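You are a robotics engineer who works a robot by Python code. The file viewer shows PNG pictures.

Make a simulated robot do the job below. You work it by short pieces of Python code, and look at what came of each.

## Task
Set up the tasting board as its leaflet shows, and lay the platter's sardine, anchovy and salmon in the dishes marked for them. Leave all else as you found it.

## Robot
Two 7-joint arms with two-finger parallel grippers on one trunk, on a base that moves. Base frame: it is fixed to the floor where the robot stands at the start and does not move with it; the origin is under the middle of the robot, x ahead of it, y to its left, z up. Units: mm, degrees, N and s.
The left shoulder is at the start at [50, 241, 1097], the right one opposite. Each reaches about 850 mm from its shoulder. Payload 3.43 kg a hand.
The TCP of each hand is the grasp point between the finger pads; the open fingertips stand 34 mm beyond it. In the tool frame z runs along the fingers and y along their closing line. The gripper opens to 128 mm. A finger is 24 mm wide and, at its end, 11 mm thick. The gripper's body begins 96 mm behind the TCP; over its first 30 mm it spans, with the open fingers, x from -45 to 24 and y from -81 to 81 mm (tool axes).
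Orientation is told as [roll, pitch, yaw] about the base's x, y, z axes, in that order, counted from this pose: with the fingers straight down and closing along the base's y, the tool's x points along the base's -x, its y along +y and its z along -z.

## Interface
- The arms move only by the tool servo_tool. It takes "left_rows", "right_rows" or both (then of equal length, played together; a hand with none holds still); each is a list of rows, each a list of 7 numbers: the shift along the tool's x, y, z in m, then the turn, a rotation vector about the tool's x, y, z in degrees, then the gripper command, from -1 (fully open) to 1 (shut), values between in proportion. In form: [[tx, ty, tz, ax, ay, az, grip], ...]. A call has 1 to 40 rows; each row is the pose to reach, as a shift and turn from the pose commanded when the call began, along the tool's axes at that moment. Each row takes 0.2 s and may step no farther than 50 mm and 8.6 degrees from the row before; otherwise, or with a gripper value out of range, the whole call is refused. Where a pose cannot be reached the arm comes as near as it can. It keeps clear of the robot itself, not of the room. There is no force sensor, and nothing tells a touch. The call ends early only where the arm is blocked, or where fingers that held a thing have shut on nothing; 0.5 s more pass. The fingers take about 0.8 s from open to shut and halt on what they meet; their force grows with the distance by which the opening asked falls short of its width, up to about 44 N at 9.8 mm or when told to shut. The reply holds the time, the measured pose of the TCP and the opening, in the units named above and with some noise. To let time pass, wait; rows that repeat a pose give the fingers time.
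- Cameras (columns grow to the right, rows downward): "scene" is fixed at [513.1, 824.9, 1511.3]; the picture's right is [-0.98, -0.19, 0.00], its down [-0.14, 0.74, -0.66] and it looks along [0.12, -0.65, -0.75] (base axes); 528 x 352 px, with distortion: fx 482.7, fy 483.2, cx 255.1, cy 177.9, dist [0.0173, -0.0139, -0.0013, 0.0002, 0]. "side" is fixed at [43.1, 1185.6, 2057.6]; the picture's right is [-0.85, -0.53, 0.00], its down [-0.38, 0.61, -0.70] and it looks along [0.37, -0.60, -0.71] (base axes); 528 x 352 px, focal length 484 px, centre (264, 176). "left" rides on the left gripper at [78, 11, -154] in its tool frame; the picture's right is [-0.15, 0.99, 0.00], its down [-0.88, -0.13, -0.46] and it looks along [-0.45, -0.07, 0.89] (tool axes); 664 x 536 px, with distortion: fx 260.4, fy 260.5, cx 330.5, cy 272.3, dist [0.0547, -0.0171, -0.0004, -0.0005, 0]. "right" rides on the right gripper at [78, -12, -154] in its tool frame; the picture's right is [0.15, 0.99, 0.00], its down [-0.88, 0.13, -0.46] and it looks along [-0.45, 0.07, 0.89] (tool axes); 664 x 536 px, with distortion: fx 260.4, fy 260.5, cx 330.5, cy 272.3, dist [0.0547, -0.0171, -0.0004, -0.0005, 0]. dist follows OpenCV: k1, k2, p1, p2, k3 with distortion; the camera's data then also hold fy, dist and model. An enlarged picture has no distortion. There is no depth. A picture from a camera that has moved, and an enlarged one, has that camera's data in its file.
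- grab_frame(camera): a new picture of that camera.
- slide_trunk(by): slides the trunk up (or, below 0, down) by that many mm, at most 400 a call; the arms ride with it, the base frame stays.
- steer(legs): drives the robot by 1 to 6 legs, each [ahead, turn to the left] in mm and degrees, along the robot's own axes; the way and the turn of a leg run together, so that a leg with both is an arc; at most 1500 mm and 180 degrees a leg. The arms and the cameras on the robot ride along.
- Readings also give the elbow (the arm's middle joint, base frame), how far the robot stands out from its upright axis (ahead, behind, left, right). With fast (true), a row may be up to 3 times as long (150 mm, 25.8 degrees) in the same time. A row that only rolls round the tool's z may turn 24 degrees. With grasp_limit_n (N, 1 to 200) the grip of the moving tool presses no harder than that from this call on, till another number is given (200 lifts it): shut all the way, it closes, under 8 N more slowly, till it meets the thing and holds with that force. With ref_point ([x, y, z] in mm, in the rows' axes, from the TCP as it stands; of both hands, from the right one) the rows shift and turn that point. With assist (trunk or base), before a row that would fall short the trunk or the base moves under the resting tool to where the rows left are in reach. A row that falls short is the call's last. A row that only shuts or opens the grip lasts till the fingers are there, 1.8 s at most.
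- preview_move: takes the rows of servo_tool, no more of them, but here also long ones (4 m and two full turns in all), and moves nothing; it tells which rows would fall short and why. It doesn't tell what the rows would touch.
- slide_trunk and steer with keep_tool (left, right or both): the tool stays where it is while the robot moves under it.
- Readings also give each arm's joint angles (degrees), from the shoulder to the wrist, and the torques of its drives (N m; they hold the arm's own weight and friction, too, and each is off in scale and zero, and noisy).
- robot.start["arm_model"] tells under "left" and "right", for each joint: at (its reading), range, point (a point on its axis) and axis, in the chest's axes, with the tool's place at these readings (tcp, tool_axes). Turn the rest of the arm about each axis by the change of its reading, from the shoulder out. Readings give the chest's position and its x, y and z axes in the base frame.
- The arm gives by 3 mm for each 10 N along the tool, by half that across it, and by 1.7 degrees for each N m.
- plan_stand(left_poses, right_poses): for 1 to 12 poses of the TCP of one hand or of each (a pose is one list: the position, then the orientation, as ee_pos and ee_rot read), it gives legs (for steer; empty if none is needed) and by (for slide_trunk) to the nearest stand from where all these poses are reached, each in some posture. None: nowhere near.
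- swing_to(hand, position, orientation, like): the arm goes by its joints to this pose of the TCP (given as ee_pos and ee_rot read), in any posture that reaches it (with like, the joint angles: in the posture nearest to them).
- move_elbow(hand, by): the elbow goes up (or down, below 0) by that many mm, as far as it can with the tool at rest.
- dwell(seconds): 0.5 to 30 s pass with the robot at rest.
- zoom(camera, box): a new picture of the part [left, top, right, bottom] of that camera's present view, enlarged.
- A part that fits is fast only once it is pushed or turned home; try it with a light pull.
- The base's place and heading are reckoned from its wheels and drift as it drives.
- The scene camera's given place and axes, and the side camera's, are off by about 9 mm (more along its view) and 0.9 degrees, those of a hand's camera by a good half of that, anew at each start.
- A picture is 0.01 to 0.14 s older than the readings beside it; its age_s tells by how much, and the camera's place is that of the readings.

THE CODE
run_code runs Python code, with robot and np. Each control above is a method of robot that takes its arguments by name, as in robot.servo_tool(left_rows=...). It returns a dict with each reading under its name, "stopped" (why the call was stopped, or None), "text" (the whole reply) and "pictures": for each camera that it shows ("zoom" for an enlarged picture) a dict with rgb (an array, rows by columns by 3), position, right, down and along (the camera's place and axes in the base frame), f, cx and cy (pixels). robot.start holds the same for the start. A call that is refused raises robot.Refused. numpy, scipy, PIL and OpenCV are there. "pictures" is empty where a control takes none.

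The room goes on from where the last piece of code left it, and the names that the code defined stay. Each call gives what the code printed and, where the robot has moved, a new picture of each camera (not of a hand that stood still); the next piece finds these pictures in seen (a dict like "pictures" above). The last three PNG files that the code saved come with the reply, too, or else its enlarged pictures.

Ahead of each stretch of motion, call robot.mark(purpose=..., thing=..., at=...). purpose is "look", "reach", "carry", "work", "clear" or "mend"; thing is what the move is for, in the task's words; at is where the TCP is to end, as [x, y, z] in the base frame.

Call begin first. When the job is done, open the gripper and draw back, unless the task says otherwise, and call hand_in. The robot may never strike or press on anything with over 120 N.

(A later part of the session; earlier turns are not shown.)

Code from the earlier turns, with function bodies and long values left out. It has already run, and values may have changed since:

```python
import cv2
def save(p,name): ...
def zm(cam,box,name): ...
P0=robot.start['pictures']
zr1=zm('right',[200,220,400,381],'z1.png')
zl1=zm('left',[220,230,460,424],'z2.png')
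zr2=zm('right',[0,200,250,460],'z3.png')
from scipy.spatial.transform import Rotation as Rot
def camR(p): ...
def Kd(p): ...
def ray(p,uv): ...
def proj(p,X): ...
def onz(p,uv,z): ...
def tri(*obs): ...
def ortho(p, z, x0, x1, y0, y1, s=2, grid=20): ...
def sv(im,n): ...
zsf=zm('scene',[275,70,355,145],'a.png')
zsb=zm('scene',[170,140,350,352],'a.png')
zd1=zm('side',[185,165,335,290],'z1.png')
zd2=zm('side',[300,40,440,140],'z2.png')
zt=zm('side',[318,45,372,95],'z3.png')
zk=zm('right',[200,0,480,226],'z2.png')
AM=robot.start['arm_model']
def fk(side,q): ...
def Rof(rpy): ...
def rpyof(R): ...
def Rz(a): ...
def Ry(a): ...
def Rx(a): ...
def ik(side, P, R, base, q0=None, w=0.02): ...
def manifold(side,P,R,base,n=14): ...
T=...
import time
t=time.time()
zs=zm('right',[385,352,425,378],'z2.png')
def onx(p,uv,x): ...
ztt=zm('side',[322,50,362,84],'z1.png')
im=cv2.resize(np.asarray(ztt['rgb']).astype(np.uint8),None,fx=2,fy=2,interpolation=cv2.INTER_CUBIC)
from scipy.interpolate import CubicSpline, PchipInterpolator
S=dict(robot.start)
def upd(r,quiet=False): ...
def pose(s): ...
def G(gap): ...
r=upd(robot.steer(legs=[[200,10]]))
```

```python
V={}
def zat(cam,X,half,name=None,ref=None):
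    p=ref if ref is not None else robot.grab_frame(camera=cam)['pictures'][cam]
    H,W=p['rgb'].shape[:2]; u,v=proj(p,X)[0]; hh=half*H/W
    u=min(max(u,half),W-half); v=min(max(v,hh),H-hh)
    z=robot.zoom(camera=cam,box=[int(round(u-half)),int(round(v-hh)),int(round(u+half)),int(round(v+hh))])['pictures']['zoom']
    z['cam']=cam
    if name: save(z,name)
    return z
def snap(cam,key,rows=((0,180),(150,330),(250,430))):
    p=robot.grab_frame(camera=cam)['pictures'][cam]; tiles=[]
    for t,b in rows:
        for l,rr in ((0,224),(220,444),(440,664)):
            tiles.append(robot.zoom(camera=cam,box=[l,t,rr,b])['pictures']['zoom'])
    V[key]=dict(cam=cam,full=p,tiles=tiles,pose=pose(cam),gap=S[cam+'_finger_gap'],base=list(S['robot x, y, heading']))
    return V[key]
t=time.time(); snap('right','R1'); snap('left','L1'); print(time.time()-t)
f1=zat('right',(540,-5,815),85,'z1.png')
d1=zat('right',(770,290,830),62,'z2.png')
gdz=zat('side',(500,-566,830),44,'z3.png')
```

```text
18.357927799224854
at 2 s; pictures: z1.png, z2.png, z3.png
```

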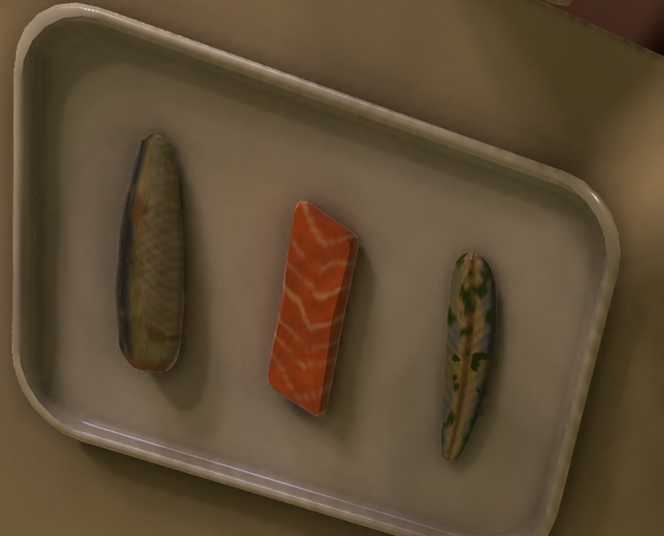

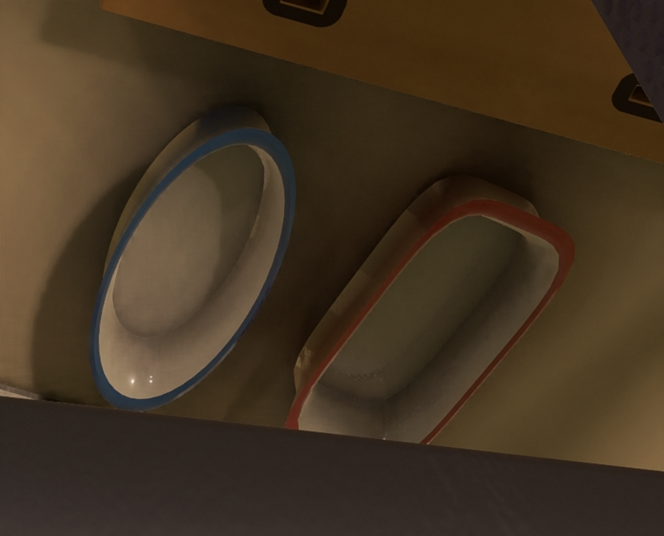

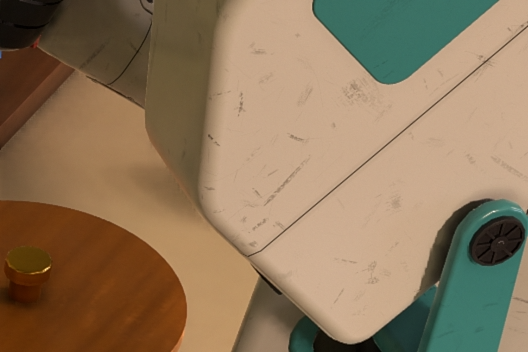

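```python
CMD={}; GR={'left':-1.0,'right':-1.0}
def cur(s): return CMD[s] if s in CMD else pose(s)
def mkrows(s,wps,grip=None,v=42.,w=7.5,gspan=(0.0,0.8),nmin=2,start=None,ramp=2.0):
    P0_,R0_=start if start else cur(s)
    Ps=[P0_]+[np.array(p,float) for p,_ in wps]; Rs=[R0_]
    for _,R in wps: Rs.append(Rs[-1] if R is None else R)
    rv=[Rot.from_matrix(R0_.T@R).as_rotvec(degrees=True) for R in Rs]
    d=[0]
    for i in range(1,len(Ps)):
        d.append(d[-1]+max(np.linalg.norm(Ps[i]-Ps[i-1])/v,np.degrees(Rot.from_matrix(Rs[i-1].T@Rs[i]).magnitude())/w,1e-3))
    sp=PchipInterpolator(d,np.c_[np.array(Ps),np.array(rv)])
    u=np.linspace(0,d[-1],600); X=sp(u)
    c=np.r_[0,np.cumsum(np.maximum(np.linalg.norm(np.diff(X[:,:3],axis=0),axis=1)/v,np.linalg.norm(np.diff(X[:,3:],axis=0),axis=1)/w)+1e-9)]
    n=nmin
    while True:
        k=np.arange(n)+0.5; sp_=np.minimum(1,np.minimum(k,n-k)/ramp+0.1)
        if sp_.sum()>=c[-1]: break
        n+=1
    cs=np.cumsum(sp_)/sp_.sum()*c[-1]; Y=sp(np.interp(cs,c,u))
    g0=GR[s]; g1=g0 if grip is None else grip
    rows=[]
    for i,y in enumerate(Y):
        a=np.clip(((i+1)/n-gspan[0])/(gspan[1]-gspan[0]),0,1)
        rows.append([*map(float,R0_.T@(y[:3]-P0_)/1000),*map(float,y[3:]),float(g0+(g1-g0)*a)])
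    return rows,(Ps[-1],Rs[-1]),g1,Y
def prev(s,wps,**k):
    rows,end,g,Y=mkrows(s,wps,**k); r=robot.preview_move(**{s+'_rows':rows}); print(len(rows),r['text']); return r
def go(s,wps,limit=None,quiet=False,**k):
    rows,end,g,Y=mkrows(s,wps,**k); kw={s+'_rows':rows}
    if limit: kw['grasp_limit_n']=limit
    r=upd(robot.servo_tool(**kw),quiet=True); GR[s]=g
    P,R=pose(s); e=P-end[0]
    if r.get('stopped') or np.linalg.norm(e)>25: CMD.pop(s,None); print(r['text'])
    else: CMD[s]=end
    print(s,len(rows),'rows; t',S['time_s'],'pos',P,'err',e,'rot',S[s+'_ee_rot'],'roterr',Rot.from_matrix(R@end[1].T).as_rotvec(degrees=True),'gap',S[s+'_finger_gap'],'\n q',S[s+'_joint angles'],'tq',S[s+'_joint torques'],'chest',S['chest position'],'base',S['robot x, y, heading'])
    return r
def grip(s,g,n=1,limit=None):
    kw={s+'_rows':[[0,0,0,0,0,0,g]]*n}
    if limit: kw['grasp_limit_n']=limit
    r=upd(robot.servo_tool(**kw),quiet=True); GR[s]=g
    print(s,'gap',S[s+'_finger_gap'],'pos',S[s+'_ee_pos'],S[s+'_ee_rot'],'stopped',r.get('stopped'),'tq',S[s+'_joint torques']); return r
def Rtag(yaw,tilt): return Rz(yaw)@Rx(tilt)@Rof([0,0,-90])
Rw=Rx(-8)@Rof([0,0,-55])
r=prev('right',[((610,-200,1050),Rx(-4)@Rof([0,0,-25])),((660,-520,1010),Rw),((709,-608,975),Rtag(-2.5,-15)),((709,-620,920),None)],grip=G(40))
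print(r.keys())
```

```text
25 every row is in reach
dict_keys(['stopped', 'text', 'every row is in reach', 'pictures'])
at 2 s; pictures: scene, side
```

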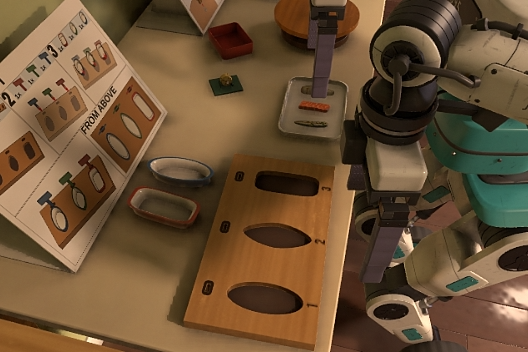

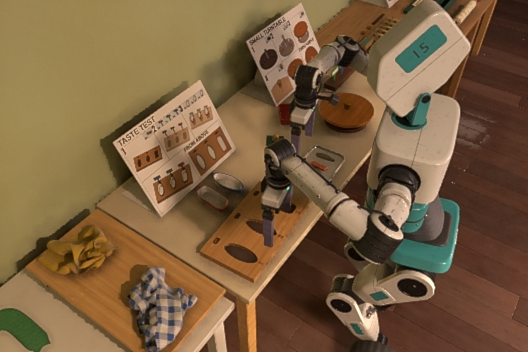

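```python
robot.mark(purpose='reach',thing='salmon tag',at=[709,-620,920])
r=go('right',[((625,-200,1050),Rx(-4)@Rof([0,0,-28])),((685,-550,1005),Rx(-9)@Rof([0,0,-65]))],grip=G(56))
snap('right','R2');
```

```text
right 19 rows; t 6.1 pos [ 686.8 -550.6 1006.8] err [ 1.8 -0.6  1.8] rot [-3.6, -7.8, -64.8] roterr [ 0.4 -0.1 -0. ] gap 56.7 
 q [126.2, 80.4, -106.2, 72.5, -99.7, 110.3, -117.3] tq [8.3, -7.21, 4.6, 0.88, -0.32, -0.25, 0.07] chest [205.2, 18.7, 1097.1] base [207.3, 20.8, 9.6]
at 6 s; pictures: scene, right, side, 077_zoom.png, 078_zoom.png, 079_zoom.png
```

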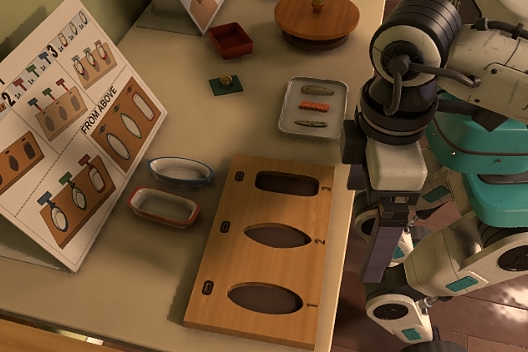

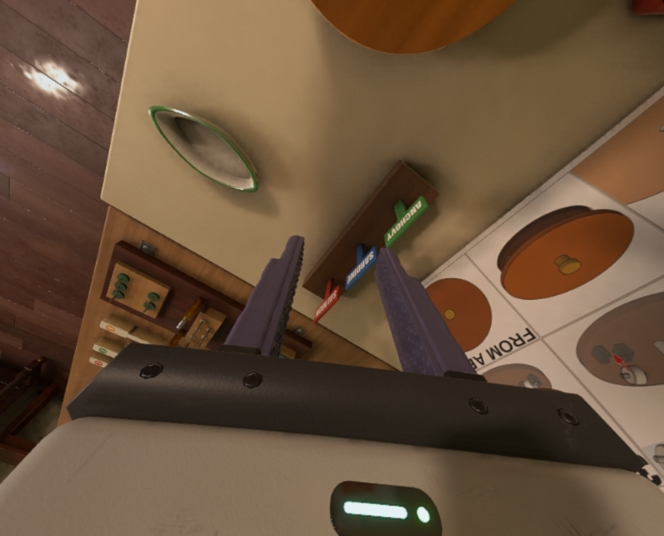

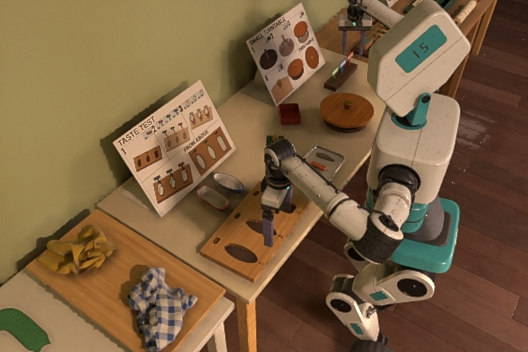

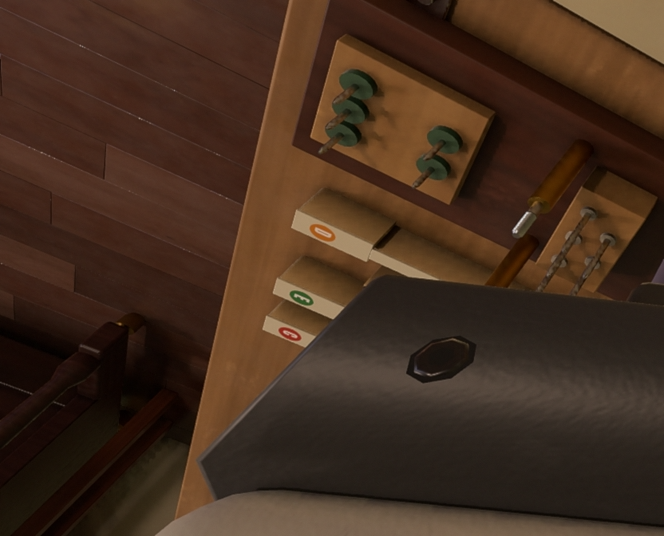

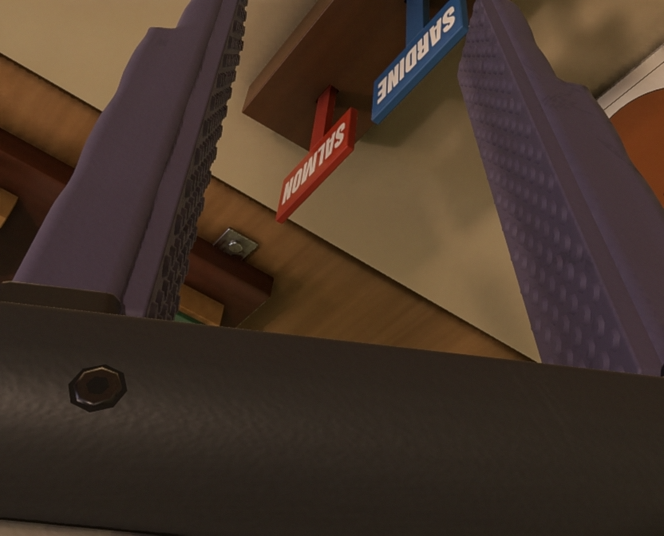

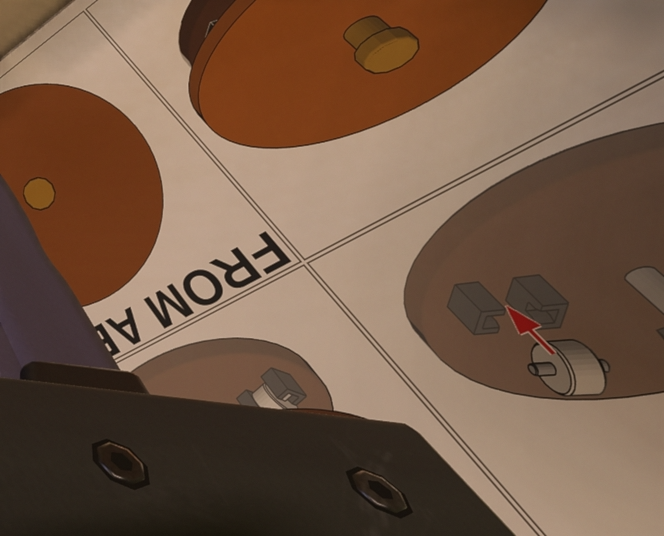

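```python
t2a=zm('right',[285,232,397,322],'z1.png')
t2b=zm('right',[350,155,462,252],'z2.png')
g2=zm('right',[135,92,275,205],'z3.png')
```

```text
at 6 s; pictures: z1.png, z2.png, z3.png
```

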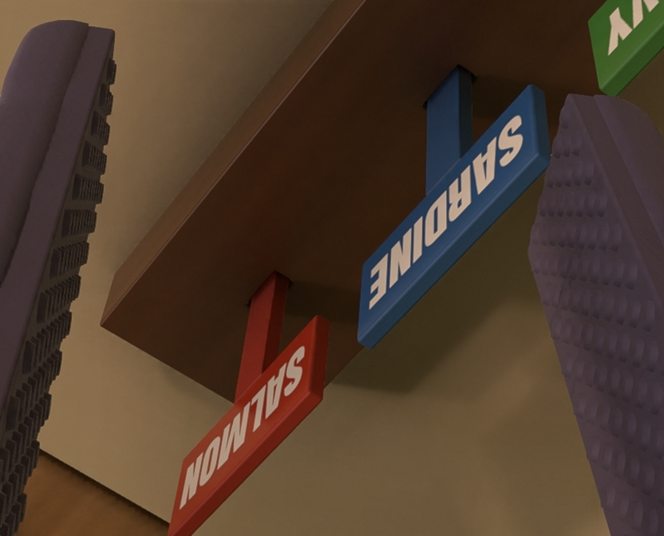

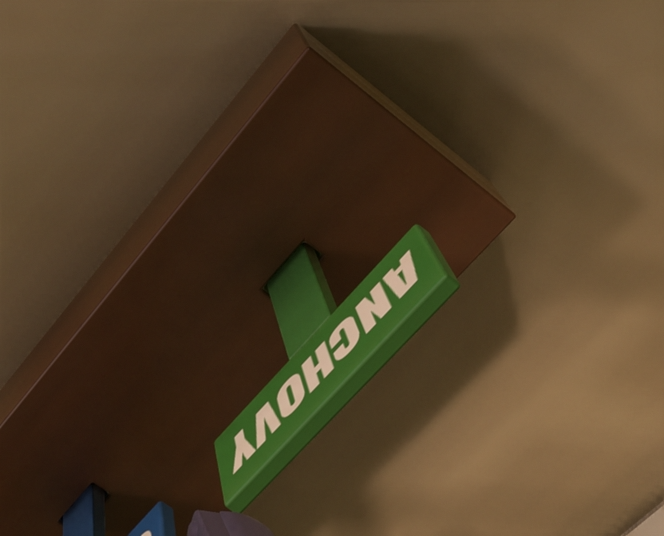

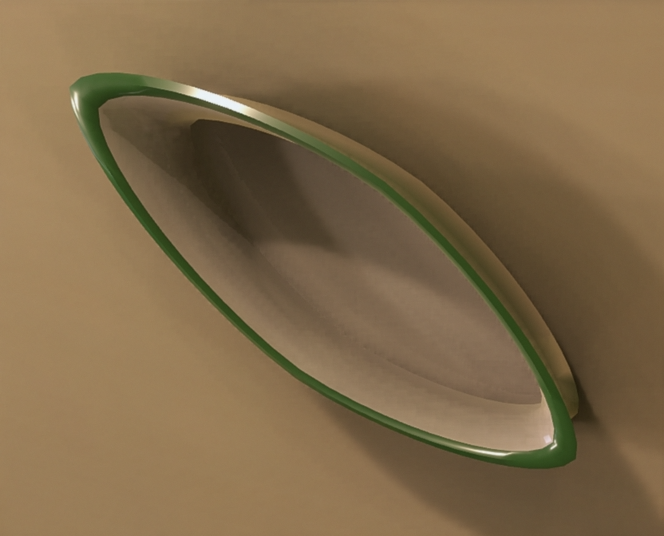

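```python
print('g base',tri((ztt,(178.5,327.5)),(t2b,(293,269))))
print('b base',tri((ztt,(257,246)),(t2a,(450,88))))
print('r base',tri((ztt,(333,168)),(t2a,(268,292))))
print('g top near',tri((ztt,(162,222)),(t2b,(455,284))))
print('g top far',tri((ztt,(225,161)),(t2b,(233,508))))
print('b top near',tri((ztt,(244,141)),(t2a,(545,156))))
print('b top far',tri((ztt,(303,82)),(t2a,(364,345))))
print('r top near',tri((ztt,(321,64)),(t2a,(316,397))))
print('holder',tri((zt,(197,301)),(t2b,(307,47))),tri((zt,(115,272)),(t2b,(513,216))),tri((zt,(195,330)),(t2b,(296,24))),tri((zt,(354,138)),(t2a,(102,324))))
for z in (835,840): print([onz(t2b,uv,z) for uv in[(307,47),(513,216),(293,269)]],[onz(t2a,uv,z) for uv in[(450,88),(268,292),(102,324)]])
print('green dish',onz(g2,(73,82),840),onz(g2,(571,462),840))
P,R=V['R2']['pose']
for sg in(-1,1): print(proj(t2a,[P+R@np.array([x,sg*56.7/2,34]) for x in(12,-12)]))
def crop(p,uv,h=40,s=8,name=None,marks=()):
    im=np.asarray(p['rgb']).astype(np.uint8); u0,v0=int(uv[0])-h,int(uv[1])-h
    M=np.array([[s,0,-u0*s],[0,s,-v0*s]],float); o=cv2.warpAffine(im,M,(2*h*s,2*h*s),flags=cv2.INTER_CUBIC)
    o=np.clip(255*(o/255.)**0.7,0,255).astype(np.uint8)
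    st=10 if h<=60 else 20
    for u in range(-(-u0//st)*st,u0+2*h,st): cv2.line(o,((u-u0)*s,0),((u-u0)*s,8),(255,255,0)); cv2.putText(o,str(u),((u-u0)*s-10,20),0,0.35,(255,255,0))
    for v in range(-(-v0//st)*st,v0+2*h,st): cv2.line(o,(0,(v-v0)*s),(8,(v-v0)*s),(255,255,0)); cv2.putText(o,str(v),(10,(v-v0)*s+4),0,0.35,(255,255,0))
    for m in marks: cv2.drawMarker(o,(int(round((m[0]-u0)*s)),int(round((m[1]-v0)*s))),(0,255,255),cv2.MARKER_CROSS,10,1)
    if name: sv(o,name)
    return o
def tool2px(p,pose_,pts): return proj(p,pose_[0]+np.atleast_2d(pts)@pose_[1].T)
ims=[]
for key in('R1','R2'):
    tl=V[key]['tiles'][4]; g=V[key]['gap']; row=[]
    for sg in(-1,1):
        m=tool2px(tl,V[key]['pose'],[[12,sg*g/2,34],[-12,sg*g/2,34],[12,sg*g/2,0],[12,sg*(g/2+11),34]]); print(key,m)
        row.append(crop(tl,m[0]+[0,25],50,5,marks=m))
    ims.append(np.hstack(row))
sv(np.vstack(ims),'z1.png')
```

```text
g base (array([ 747.2, -531.1,  803.9]), [13.0, 13.0])
b base (array([ 748. , -613.5,  797.5]), [12.7, 12.7])
r base (array([ 750.5, -703.4,  786. ]), [12.0, 12.0])
g top near (array([ 748. , -501.2,  875.9]), [13.3, 13.3])
g top far (array([ 747.8, -562.7,  871.4]), [13.1, 13.1])
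b top near (array([ 747.8, -582.1,  870.4]), [12.9, 12.9])
b top far (array([ 750.8, -650.9,  861.1]), [12.5, 12.5])
r top near (array([ 752.2, -673.5,  857.5]), [12.6, 12.6])
holder (array([ 718.7, -492.4,  802.7]), [11.5, 11.5]) (array([ 777.3, -492.4,  807. ]), [13.5, 13.5]) (array([ 718.2, -492. ,  781. ]), [12.2, 12.2]) (array([ 723.2, -755.8,  772.1]), [9.9, 9.9])
[array([ 722.1, -487.6,  835. ]), array([ 779.7, -489.1,  835. ]), array([ 750.1, -523.5,  835. ])] [array([ 748.4, -596.1,  835. ]), array([ 746.3, -669.1,  835. ]), array([ 717.3, -703.2,  835. ])]
[array([ 720.9, -487.2,  840. ]), array([ 777.5, -488.6,  840. ]), array([ 748.3, -522.5,  840. ])] [array([ 746.7, -594. ,  840. ]), array([ 744.6, -665.8,  840. ]), array([ 716.1, -699.4,  840. ])]
green dish [ 473.9 -591.8  840. ] [ 600.4 -605.6  840. ]
[[ 61.8  16.9]
 [ 46.4 187.7]]
[[503.2  78.8]
 [465.1 243.4]]
R1 [[ 74.6 225.6]
 [ 74.6 313.8]
 [ 27.6 274.5]
 [ 29.5 219.2]]
R1 [[574.5 295.7]
 [549.  376.8]
 [618.4 354.6]
 [615.6 301.5]]
R2 [[222.5 250.4]
 [214.8 336.5]
 [203.1 303.4]
 [178.4 244.3]]
R2 [[444.8 281.6]
 [425.7 364.5]
 [465.8 339. ]
 [487.  287.5]]
at 6 s; pictures: z1.png
```

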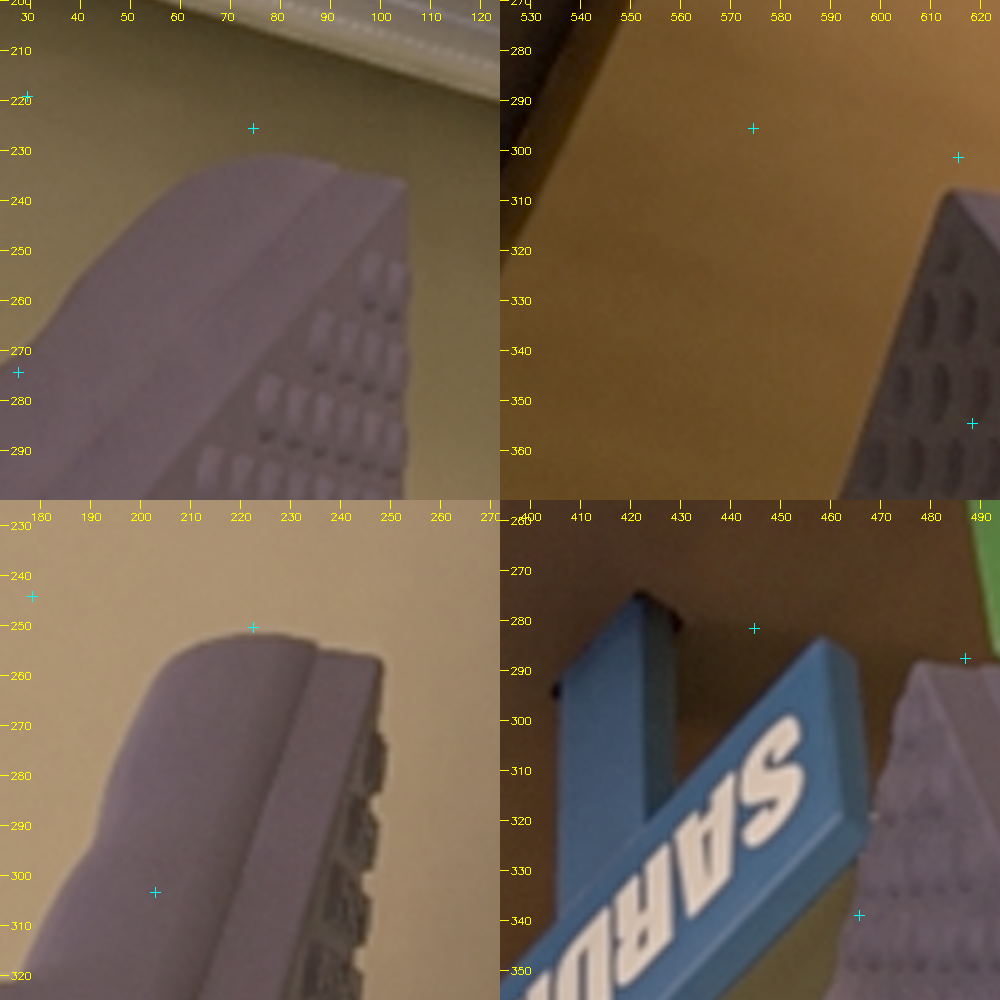

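```python
np.set_printoptions(precision=2)
def mount(p,ps): return ps[1].T@(p['position']-ps[0]), ps[1].T@camR(p)
ps0={s:(np.array(robot.start[s+'_ee_pos']),Rof(robot.start[s+'_ee_rot'])) for s in('left','right')}
for nm,p,ps in [('R0',P0['right'],ps0['right']),('R1',V['R1']['full'],V['R1']['pose']),('R1t',V['R1']['tiles'][4],V['R1']['pose']),('R2',V['R2']['full'],V['R2']['pose']),('R2t',t2a,V['R2']['pose']),('L0',P0['left'],ps0['left']),('L1',V['L1']['full'],V['L1']['pose'])]:
    t_,R_=mount(p,ps); print(nm,t_,Rot.from_matrix(R_).as_rotvec(degrees=True),p['position'])
fz1=zm('right',[215,225,325,365],'z1.png'); fz2=zm('right',[365,235,490,385],'z2.png'); fz3=zm('right',[60,300,664,536],'z3.png')
```

```text
R0 [  80.28  -12.27 -153.02] [-22.19 -19.34  79.83] [ 288.9   45.7 1206.9]
R1 [  78.2   -10.58 -152.9 ] [-22.38 -19.28  79.95] [ 482.5  113.6 1206.2]
R1t [  78.2   -10.58 -152.9 ] [-22.38 -19.28  79.95] [ 482.5  113.6 1206.2]
R2 [  79.13  -11.57 -152.02] [-22.33 -19.38  79.94] [ 642.8 -461.8 1147.1]
R2t [  79.13  -11.57 -152.02] [-22.33 -19.38  79.94] [ 642.8 -461.8 1147.1]
L0 [  78.1   11.6 -153.7] [-20.12 -23.25  96.34] [ 249.3  395.1 1202.6]
L1 [  79.05   13.82 -154.18] [-19.89 -23.27  96.35] [ 384.2  450.3 1202.3]
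at 6 s; pictures: z1.png, z2.png, z3.png
```

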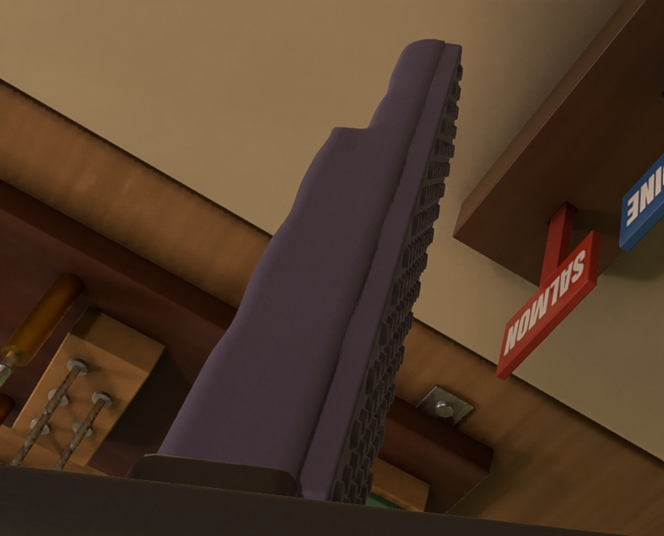

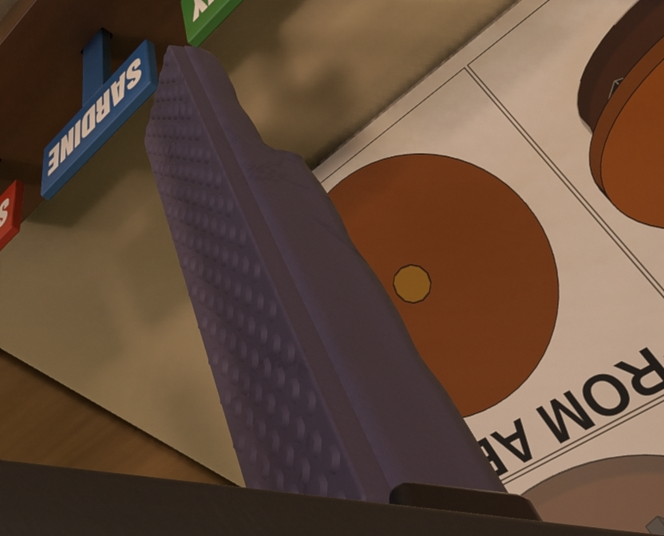

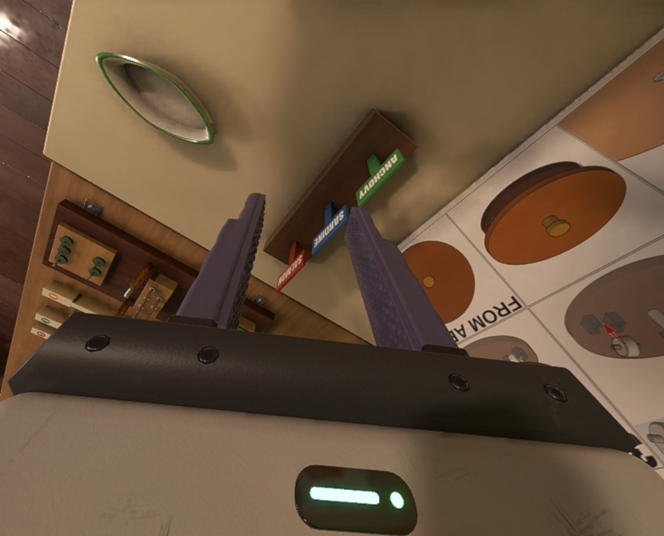

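```python
def mosaic(key,f=780):
    tl=V[key]['tiles']; p=dict(tl[0]); W,H=1990,1300
    p.update(f=f,cx=W/2,cy=820.); out=np.zeros((H,W,3),np.uint8)
    for t in tl:
        s=f/t['f']; M=np.array([[s,0,p['cx']-s*t['cx']],[0,s,p['cy']-s*t['cy']]])
        w=cv2.warpAffine(np.asarray(t['rgb']).astype(np.uint8),M,(W,H),flags=cv2.INTER_CUBIC,borderMode=cv2.BORDER_REPLICATE)
        m=cv2.warpAffine(np.ones(t['rgb'].shape[:2],np.uint8),M,(W,H),flags=cv2.INTER_NEAREST)>0
        out[m]=w[m]
    p['rgb']=out; V[key]['mos']=p; return p
for k in V: mosaic(k)
def gam(im,g=0.7): return np.clip(255*(np.asarray(im)/255.)**g,0,255).astype(np.uint8)
sv(gam(V['R1']['mos']['rgb']),'z1.png'); sv(gam(V['L1']['mos']['rgb']),'z2.png'); sv(gam(V['R2']['mos']['rgb']),'z3.png')
```

```text
at 6 s; pictures: z1.png, z2.png, z3.png
```

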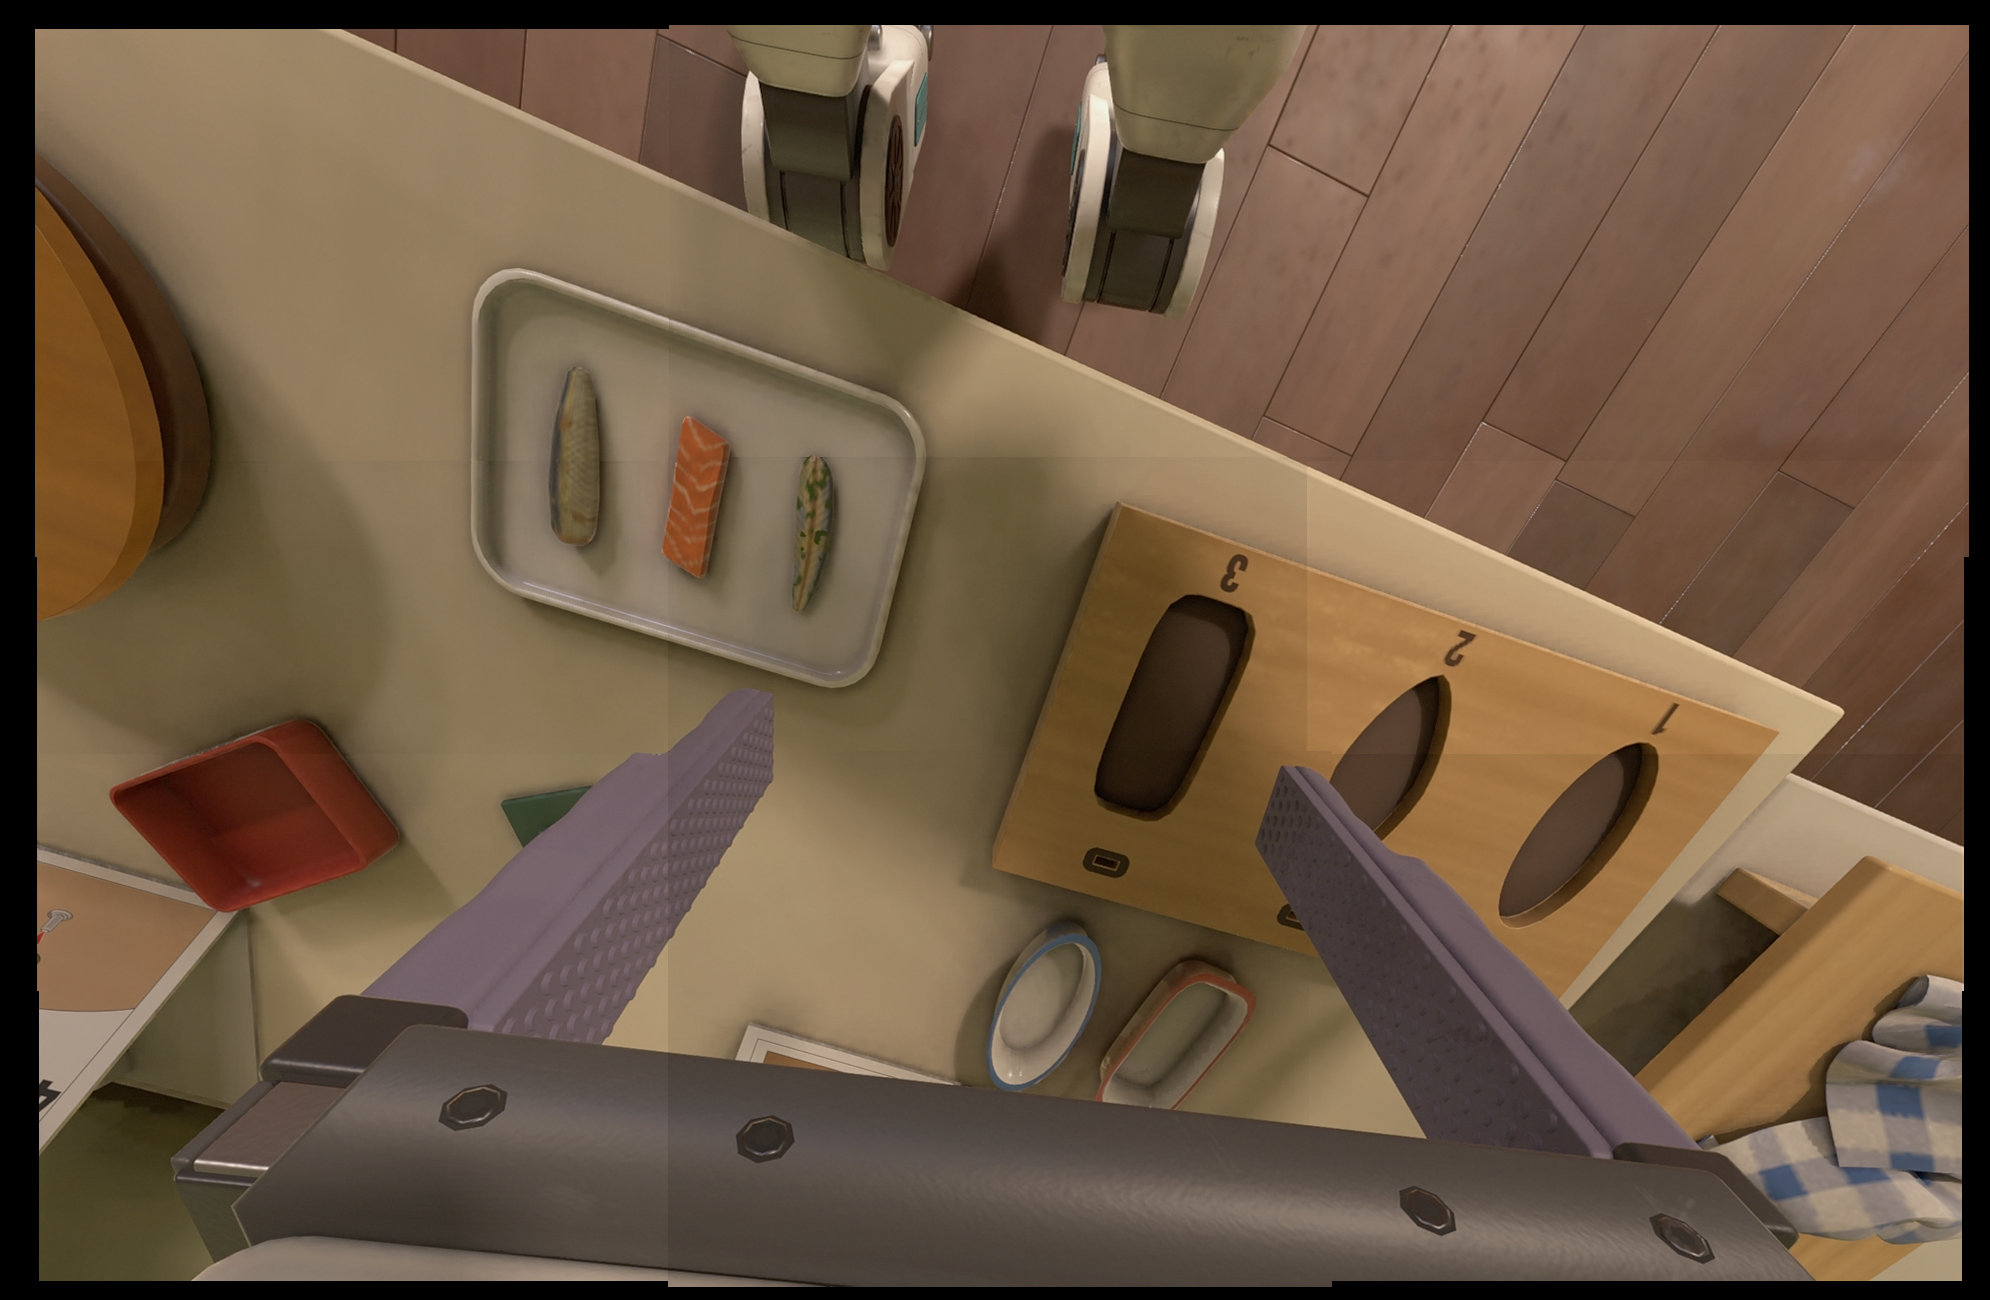

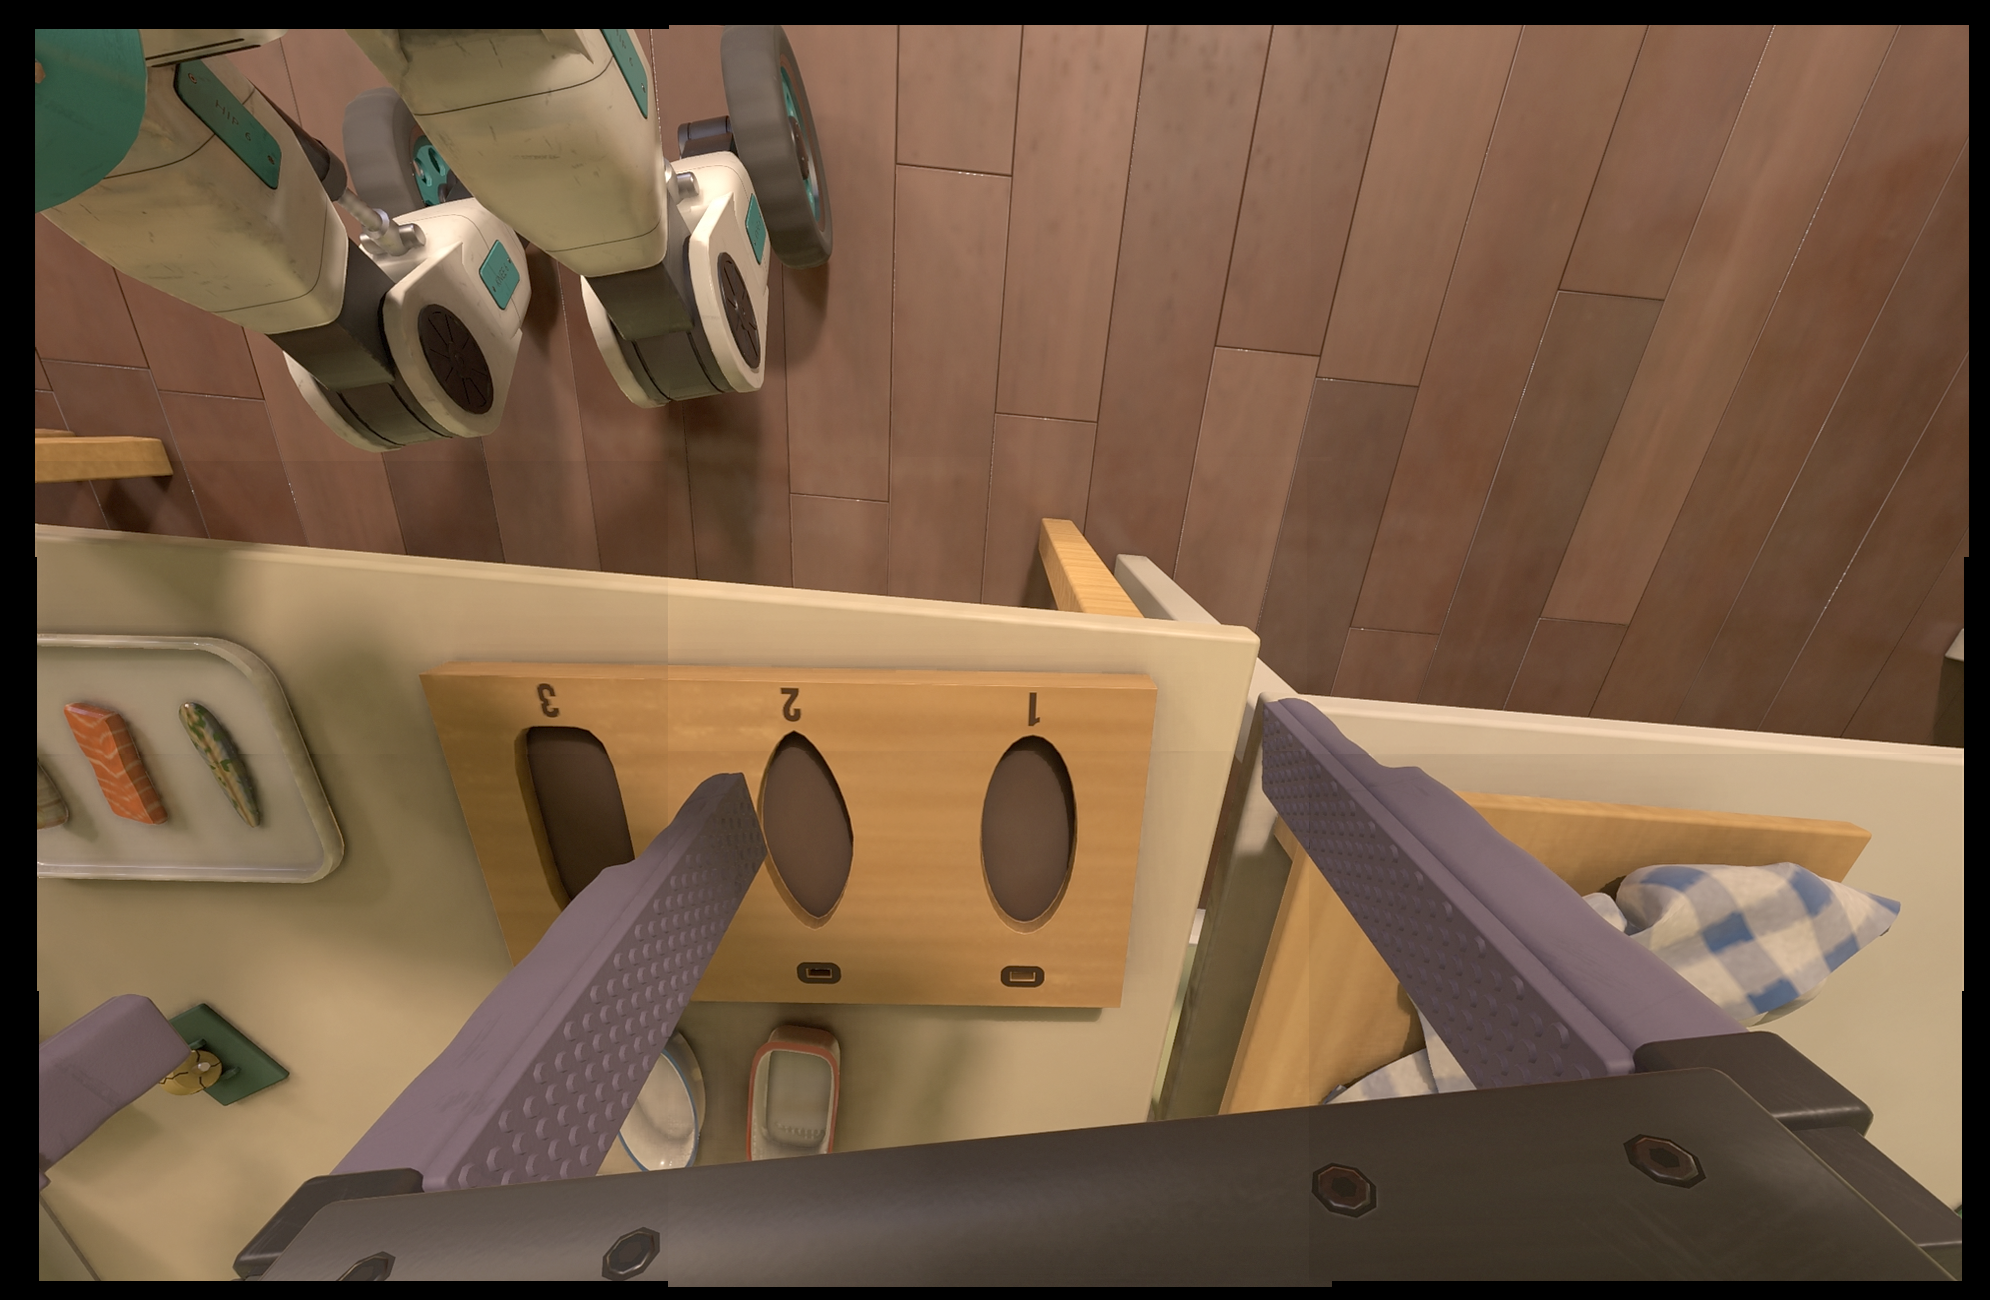

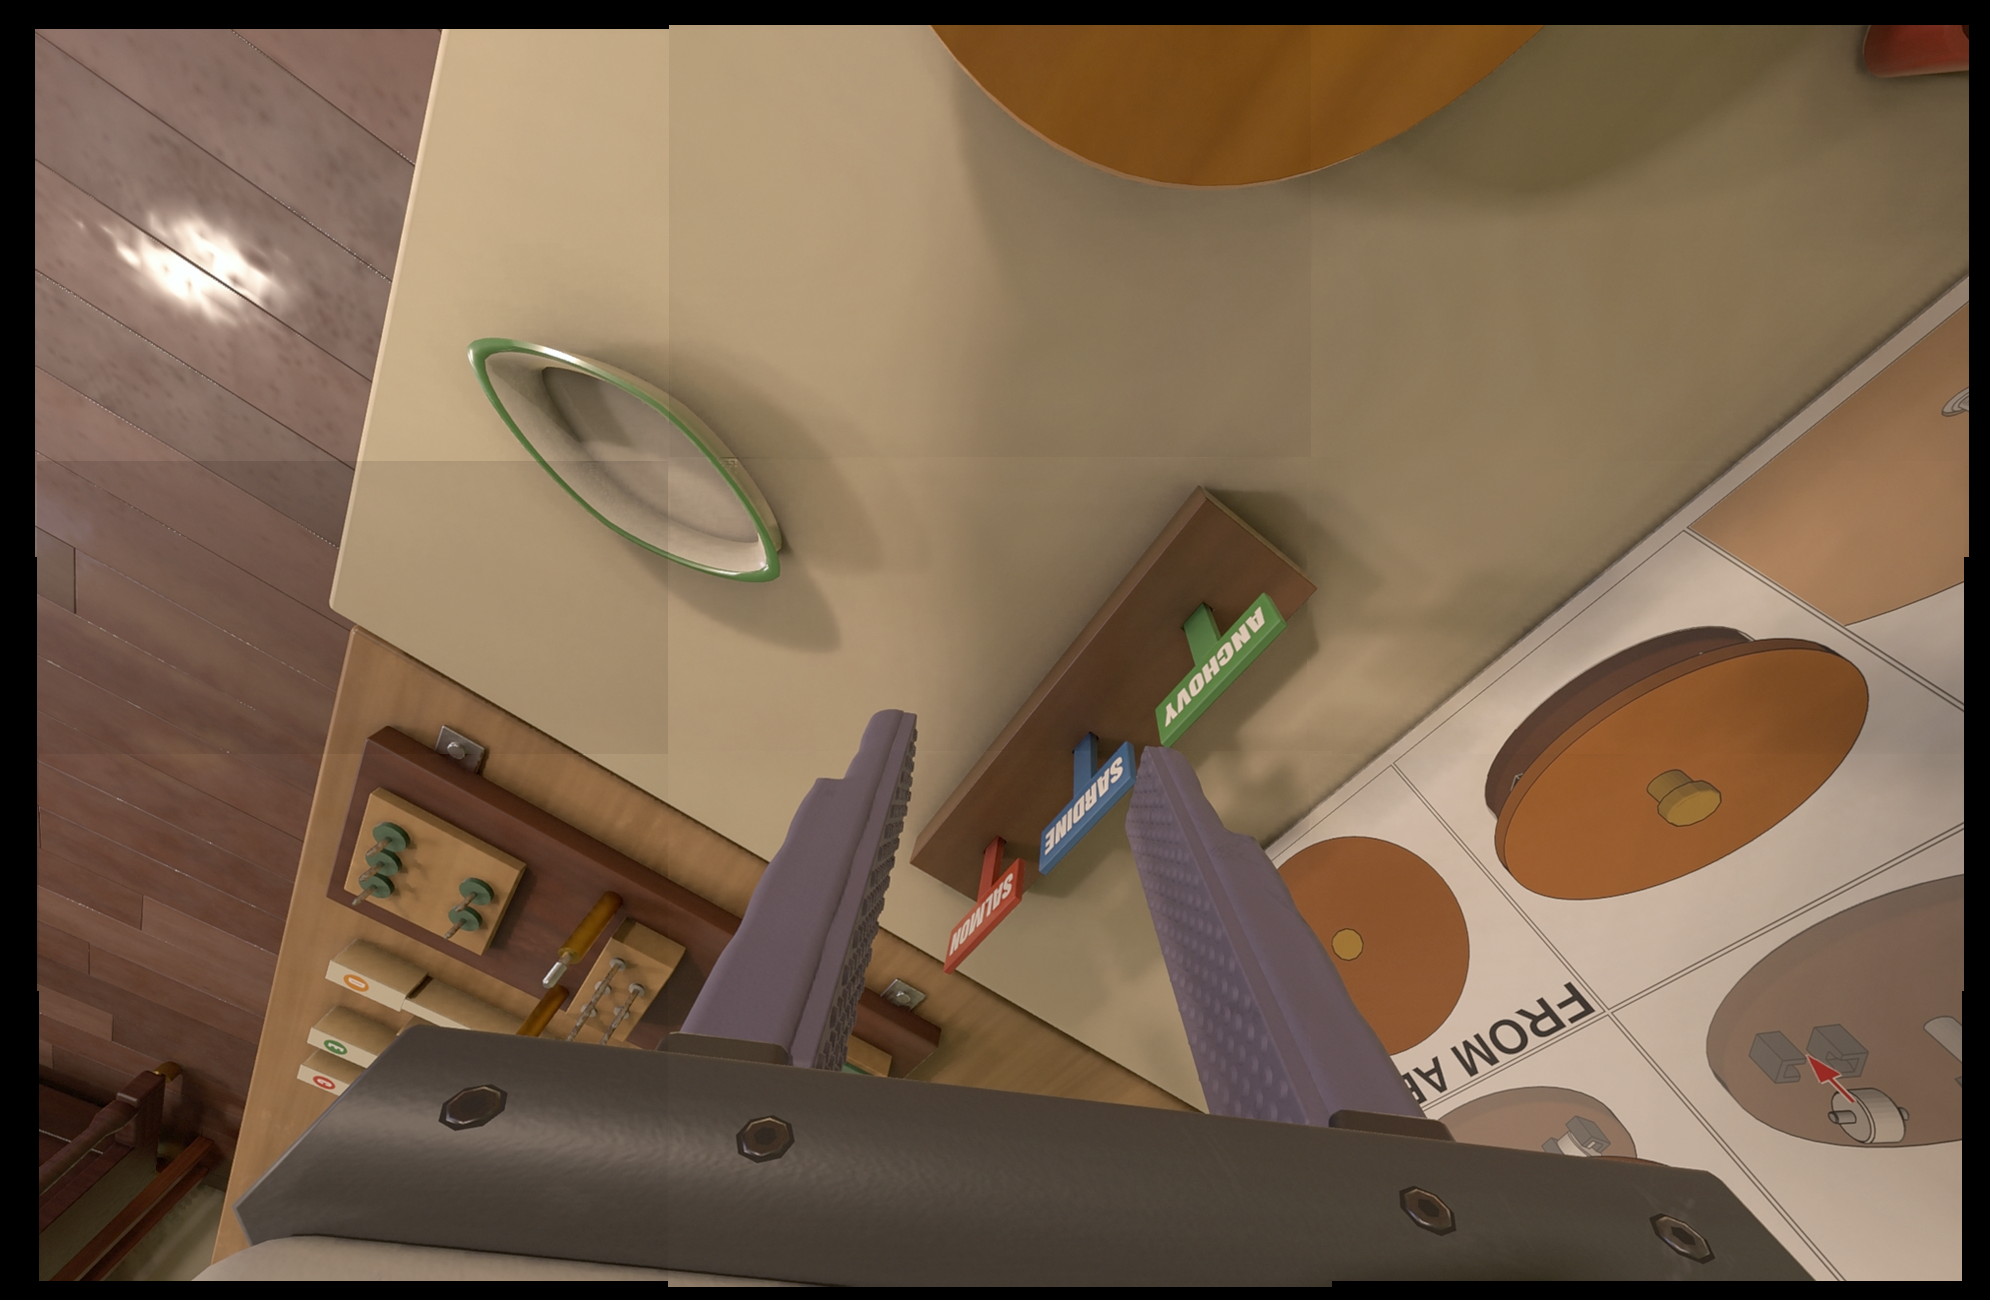

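```python
MN={'right':(np.array([78.,-11.5,-154]),Rot.from_rotvec([-22.3,-19.33,79.9],degrees=True).as_matrix()),
    'left':(np.array([78.,11.5,-154]),Rot.from_rotvec([-20.0,-23.26,96.35],degrees=True).as_matrix())}
def tcp_from(p,s):
    Rt=camR(p)@MN[s][1].T; return np.array(p['position'])-Rt@MN[s][0],Rt
OBS=[]; TOBS=[]; POSES={}; PLANE={}
def nrm(p,uv):
    K,d=Kd(p); return cv2.undistortPoints(np.array([[uv]],float),K,d)[0,0]
def addpose(key,cam,stand,p): POSES[key]=(cam,stand,np.array(p['position'],float),camR(p))
def ob(key,p,sig=1.0,**pts):
    for n,uv in pts.items(): OBS.append((key,n,nrm(p,uv),sig/p['f']))
def tob(cam,p,gap,sig=1.0,**pts):
    for n,uv in pts.items(): TOBS.append((cam,n,gap,nrm(p,uv),sig/p['f']))
addpose('scene','scene',0,P0['scene']);addpose('side','side',0,P0['side']);addpose('R0','right',0,P0['right']);addpose('L0','left',0,P0['left'])
for k in V: addpose(k,V[k]['cam'],1,V[k]['full'])
mR1,mL1,mR2=V['R1']['mos'],V['L1']['mos'],V['R2']['mos']
tob('right',mR1,128,nL=(773,693),nR=(1284,766),fL=(773,778),fR=(1256,843),feR=(1428,1137),s1L=(473,1107),s2L=(765,1139),s2R=(1428,1210.5),s1R=(1682,1238))
tob('right',mR1,128,3,neR=(1611,1157),neL=(492,1031),feL=(602,1043))
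tob('right',mR2,56.4,nL=(917,714),nR=(1146,747),fR=(1126,826),feR=(1210,1112)); tob('right',mR2,56.4,3,neR=(1307,1122),neL=(812,1067))
tob('left',mL1,128,nL=(743,773),nR=(1264,700),fL=(767,852),fR=(1263,789),feR=(1478,1088),s2L=(631,1254),s2R=(1344,1189.5),s1R=(1665,1160)); tob('left',mL1,128,3,neR=(1617,1068),feL=(597,1175),neL=(447,1185))
ob('R1',mR1,Bf3=(1121,505),Bf1=(1778,735),Bb3=(996,867),S3=(1106,862),P2f=(1443,675))
ob('L1',mL1,Bf3=(421,675),Bf1=(1156,688),Bb1=(1120,1006),S2=(819,972),S1=(1022,976),P2f=(794,731),P2b=(819,928))
ob('scene',zsb,Bf3=(389,45),Bf1=(357,341),Bb3=(221,21),Bb1=(136,302),S3=(229,60),S2=(205,145),S1=(176,246),P2f=(350,166),P2b=(235,152))
ob('side',zd1,1.5,Bf3=(406,104),Bf1=(248,322),Bb3=(263,44),Bb1=(94,241),S3=(254,79),S2=(200,143),S1=(142,213),P2f=(311,197),P2b=(222,152))
ob('R0',zr1,3,Bf3=(634,224)); ob('R0',zs,3,S3=(263,303)); ob('L0',zl1,Bf1=(595,169),P2f=(302,241),P2b=(328,380))
ob('R2',t2b,2,Hf=(307,47),Hb=(513,216),Hf0=(296,24),Tg=(293,269),Tgn=(455,284),Tgf=(233,508)); ob('R2',t2a,2,Tb=(450,88),Tr=(268,292),Hff=(102,324),Tbn=(545,156),Tbf=(364,345),Trn=(316,397))
ob('R2',mR2,1,Trf=(947,970))
ob('side',zt,2,Hf=(197,301),Hb=(115,272),Hf0=(195,330),Hff=(354,138)); ob('side',ztt,3,Tg=(178.5,327.5),Tb=(257,246),Tr=(333,168),Tgn=(162,222),Tgf=(225,161),Tbn=(244,141),Tbf=(303,82),Trn=(321,64),Trf=(380,6))
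ob('R0',zr2,3,Hb=(80,341),Hf=(60,293),knob=(130,254)); ob('side',zd2,2,knob=(184,221))
ob('R0',zr1,2,Atip=(353,325)); ob('scene',zsf,4,Atip=(165,246)); ob('R1',f1,2,Atip=(450,461)); ob('L1',mL1,2,Atip=(256,825))
for n in 'Bf3 Bf1 Bb3 Bb1 S1 S2 S3 P2f P2b'.split(): PLANE[n]='board'
for n in 'Hf Hb Hff Tg Tb Tr'.split(): PLANE[n]='holder'
for n in 'Tgn Tgf Tbn Tbf Trn Trf'.split(): PLANE[n]='tagtop'
print([onz(mL1,uv,0)[:2].round().tolist() for uv in [(897,165),(1011,175),(1215,346),(1320,356),(996,413),(1097,422),(790,492),(888,501),(157,391),(265,400),(1352,627),(1438,634)]])
print([onz(mR1,uv,0)[:2].round().tolist() for uv in [(1271,146),(1368,195),(1267,416),(1352,455),(1484,422),(1564,460),(1781,471),(1856,508),(1557,479),(1634,516)]])
print([onz(zk,uv,0)[:2].round().tolist() for uv in [(58,234),(143,251),(505,214),(583,233),(479,400),(547,416)]])
```

```text
[[110.0, 324.0], [116.0, 463.0], [288.0, 738.0], [296.0, 879.0], [373.0, 451.0], [381.0, 590.0], [480.0, 160.0], [489.0, 299.0], [374.0, -684.0], [381.0, -542.0], [651.0, 1005.0], [659.0, 1140.0]]
[[100.0, 339.0], [105.0, 474.0], [361.0, 468.0], [368.0, 603.0], [275.0, 755.0], [281.0, 890.0], [198.0, 1190.0], [203.0, 1330.0], [305.0, 896.0], [312.0, 1033.0]]
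[[229.0, -378.0], [232.0, -241.0], [97.0, 333.0], [103.0, 466.0], [375.0, 367.0], [384.0, 497.0]]
at 6 s; pictures: none, as the robot has not moved
```

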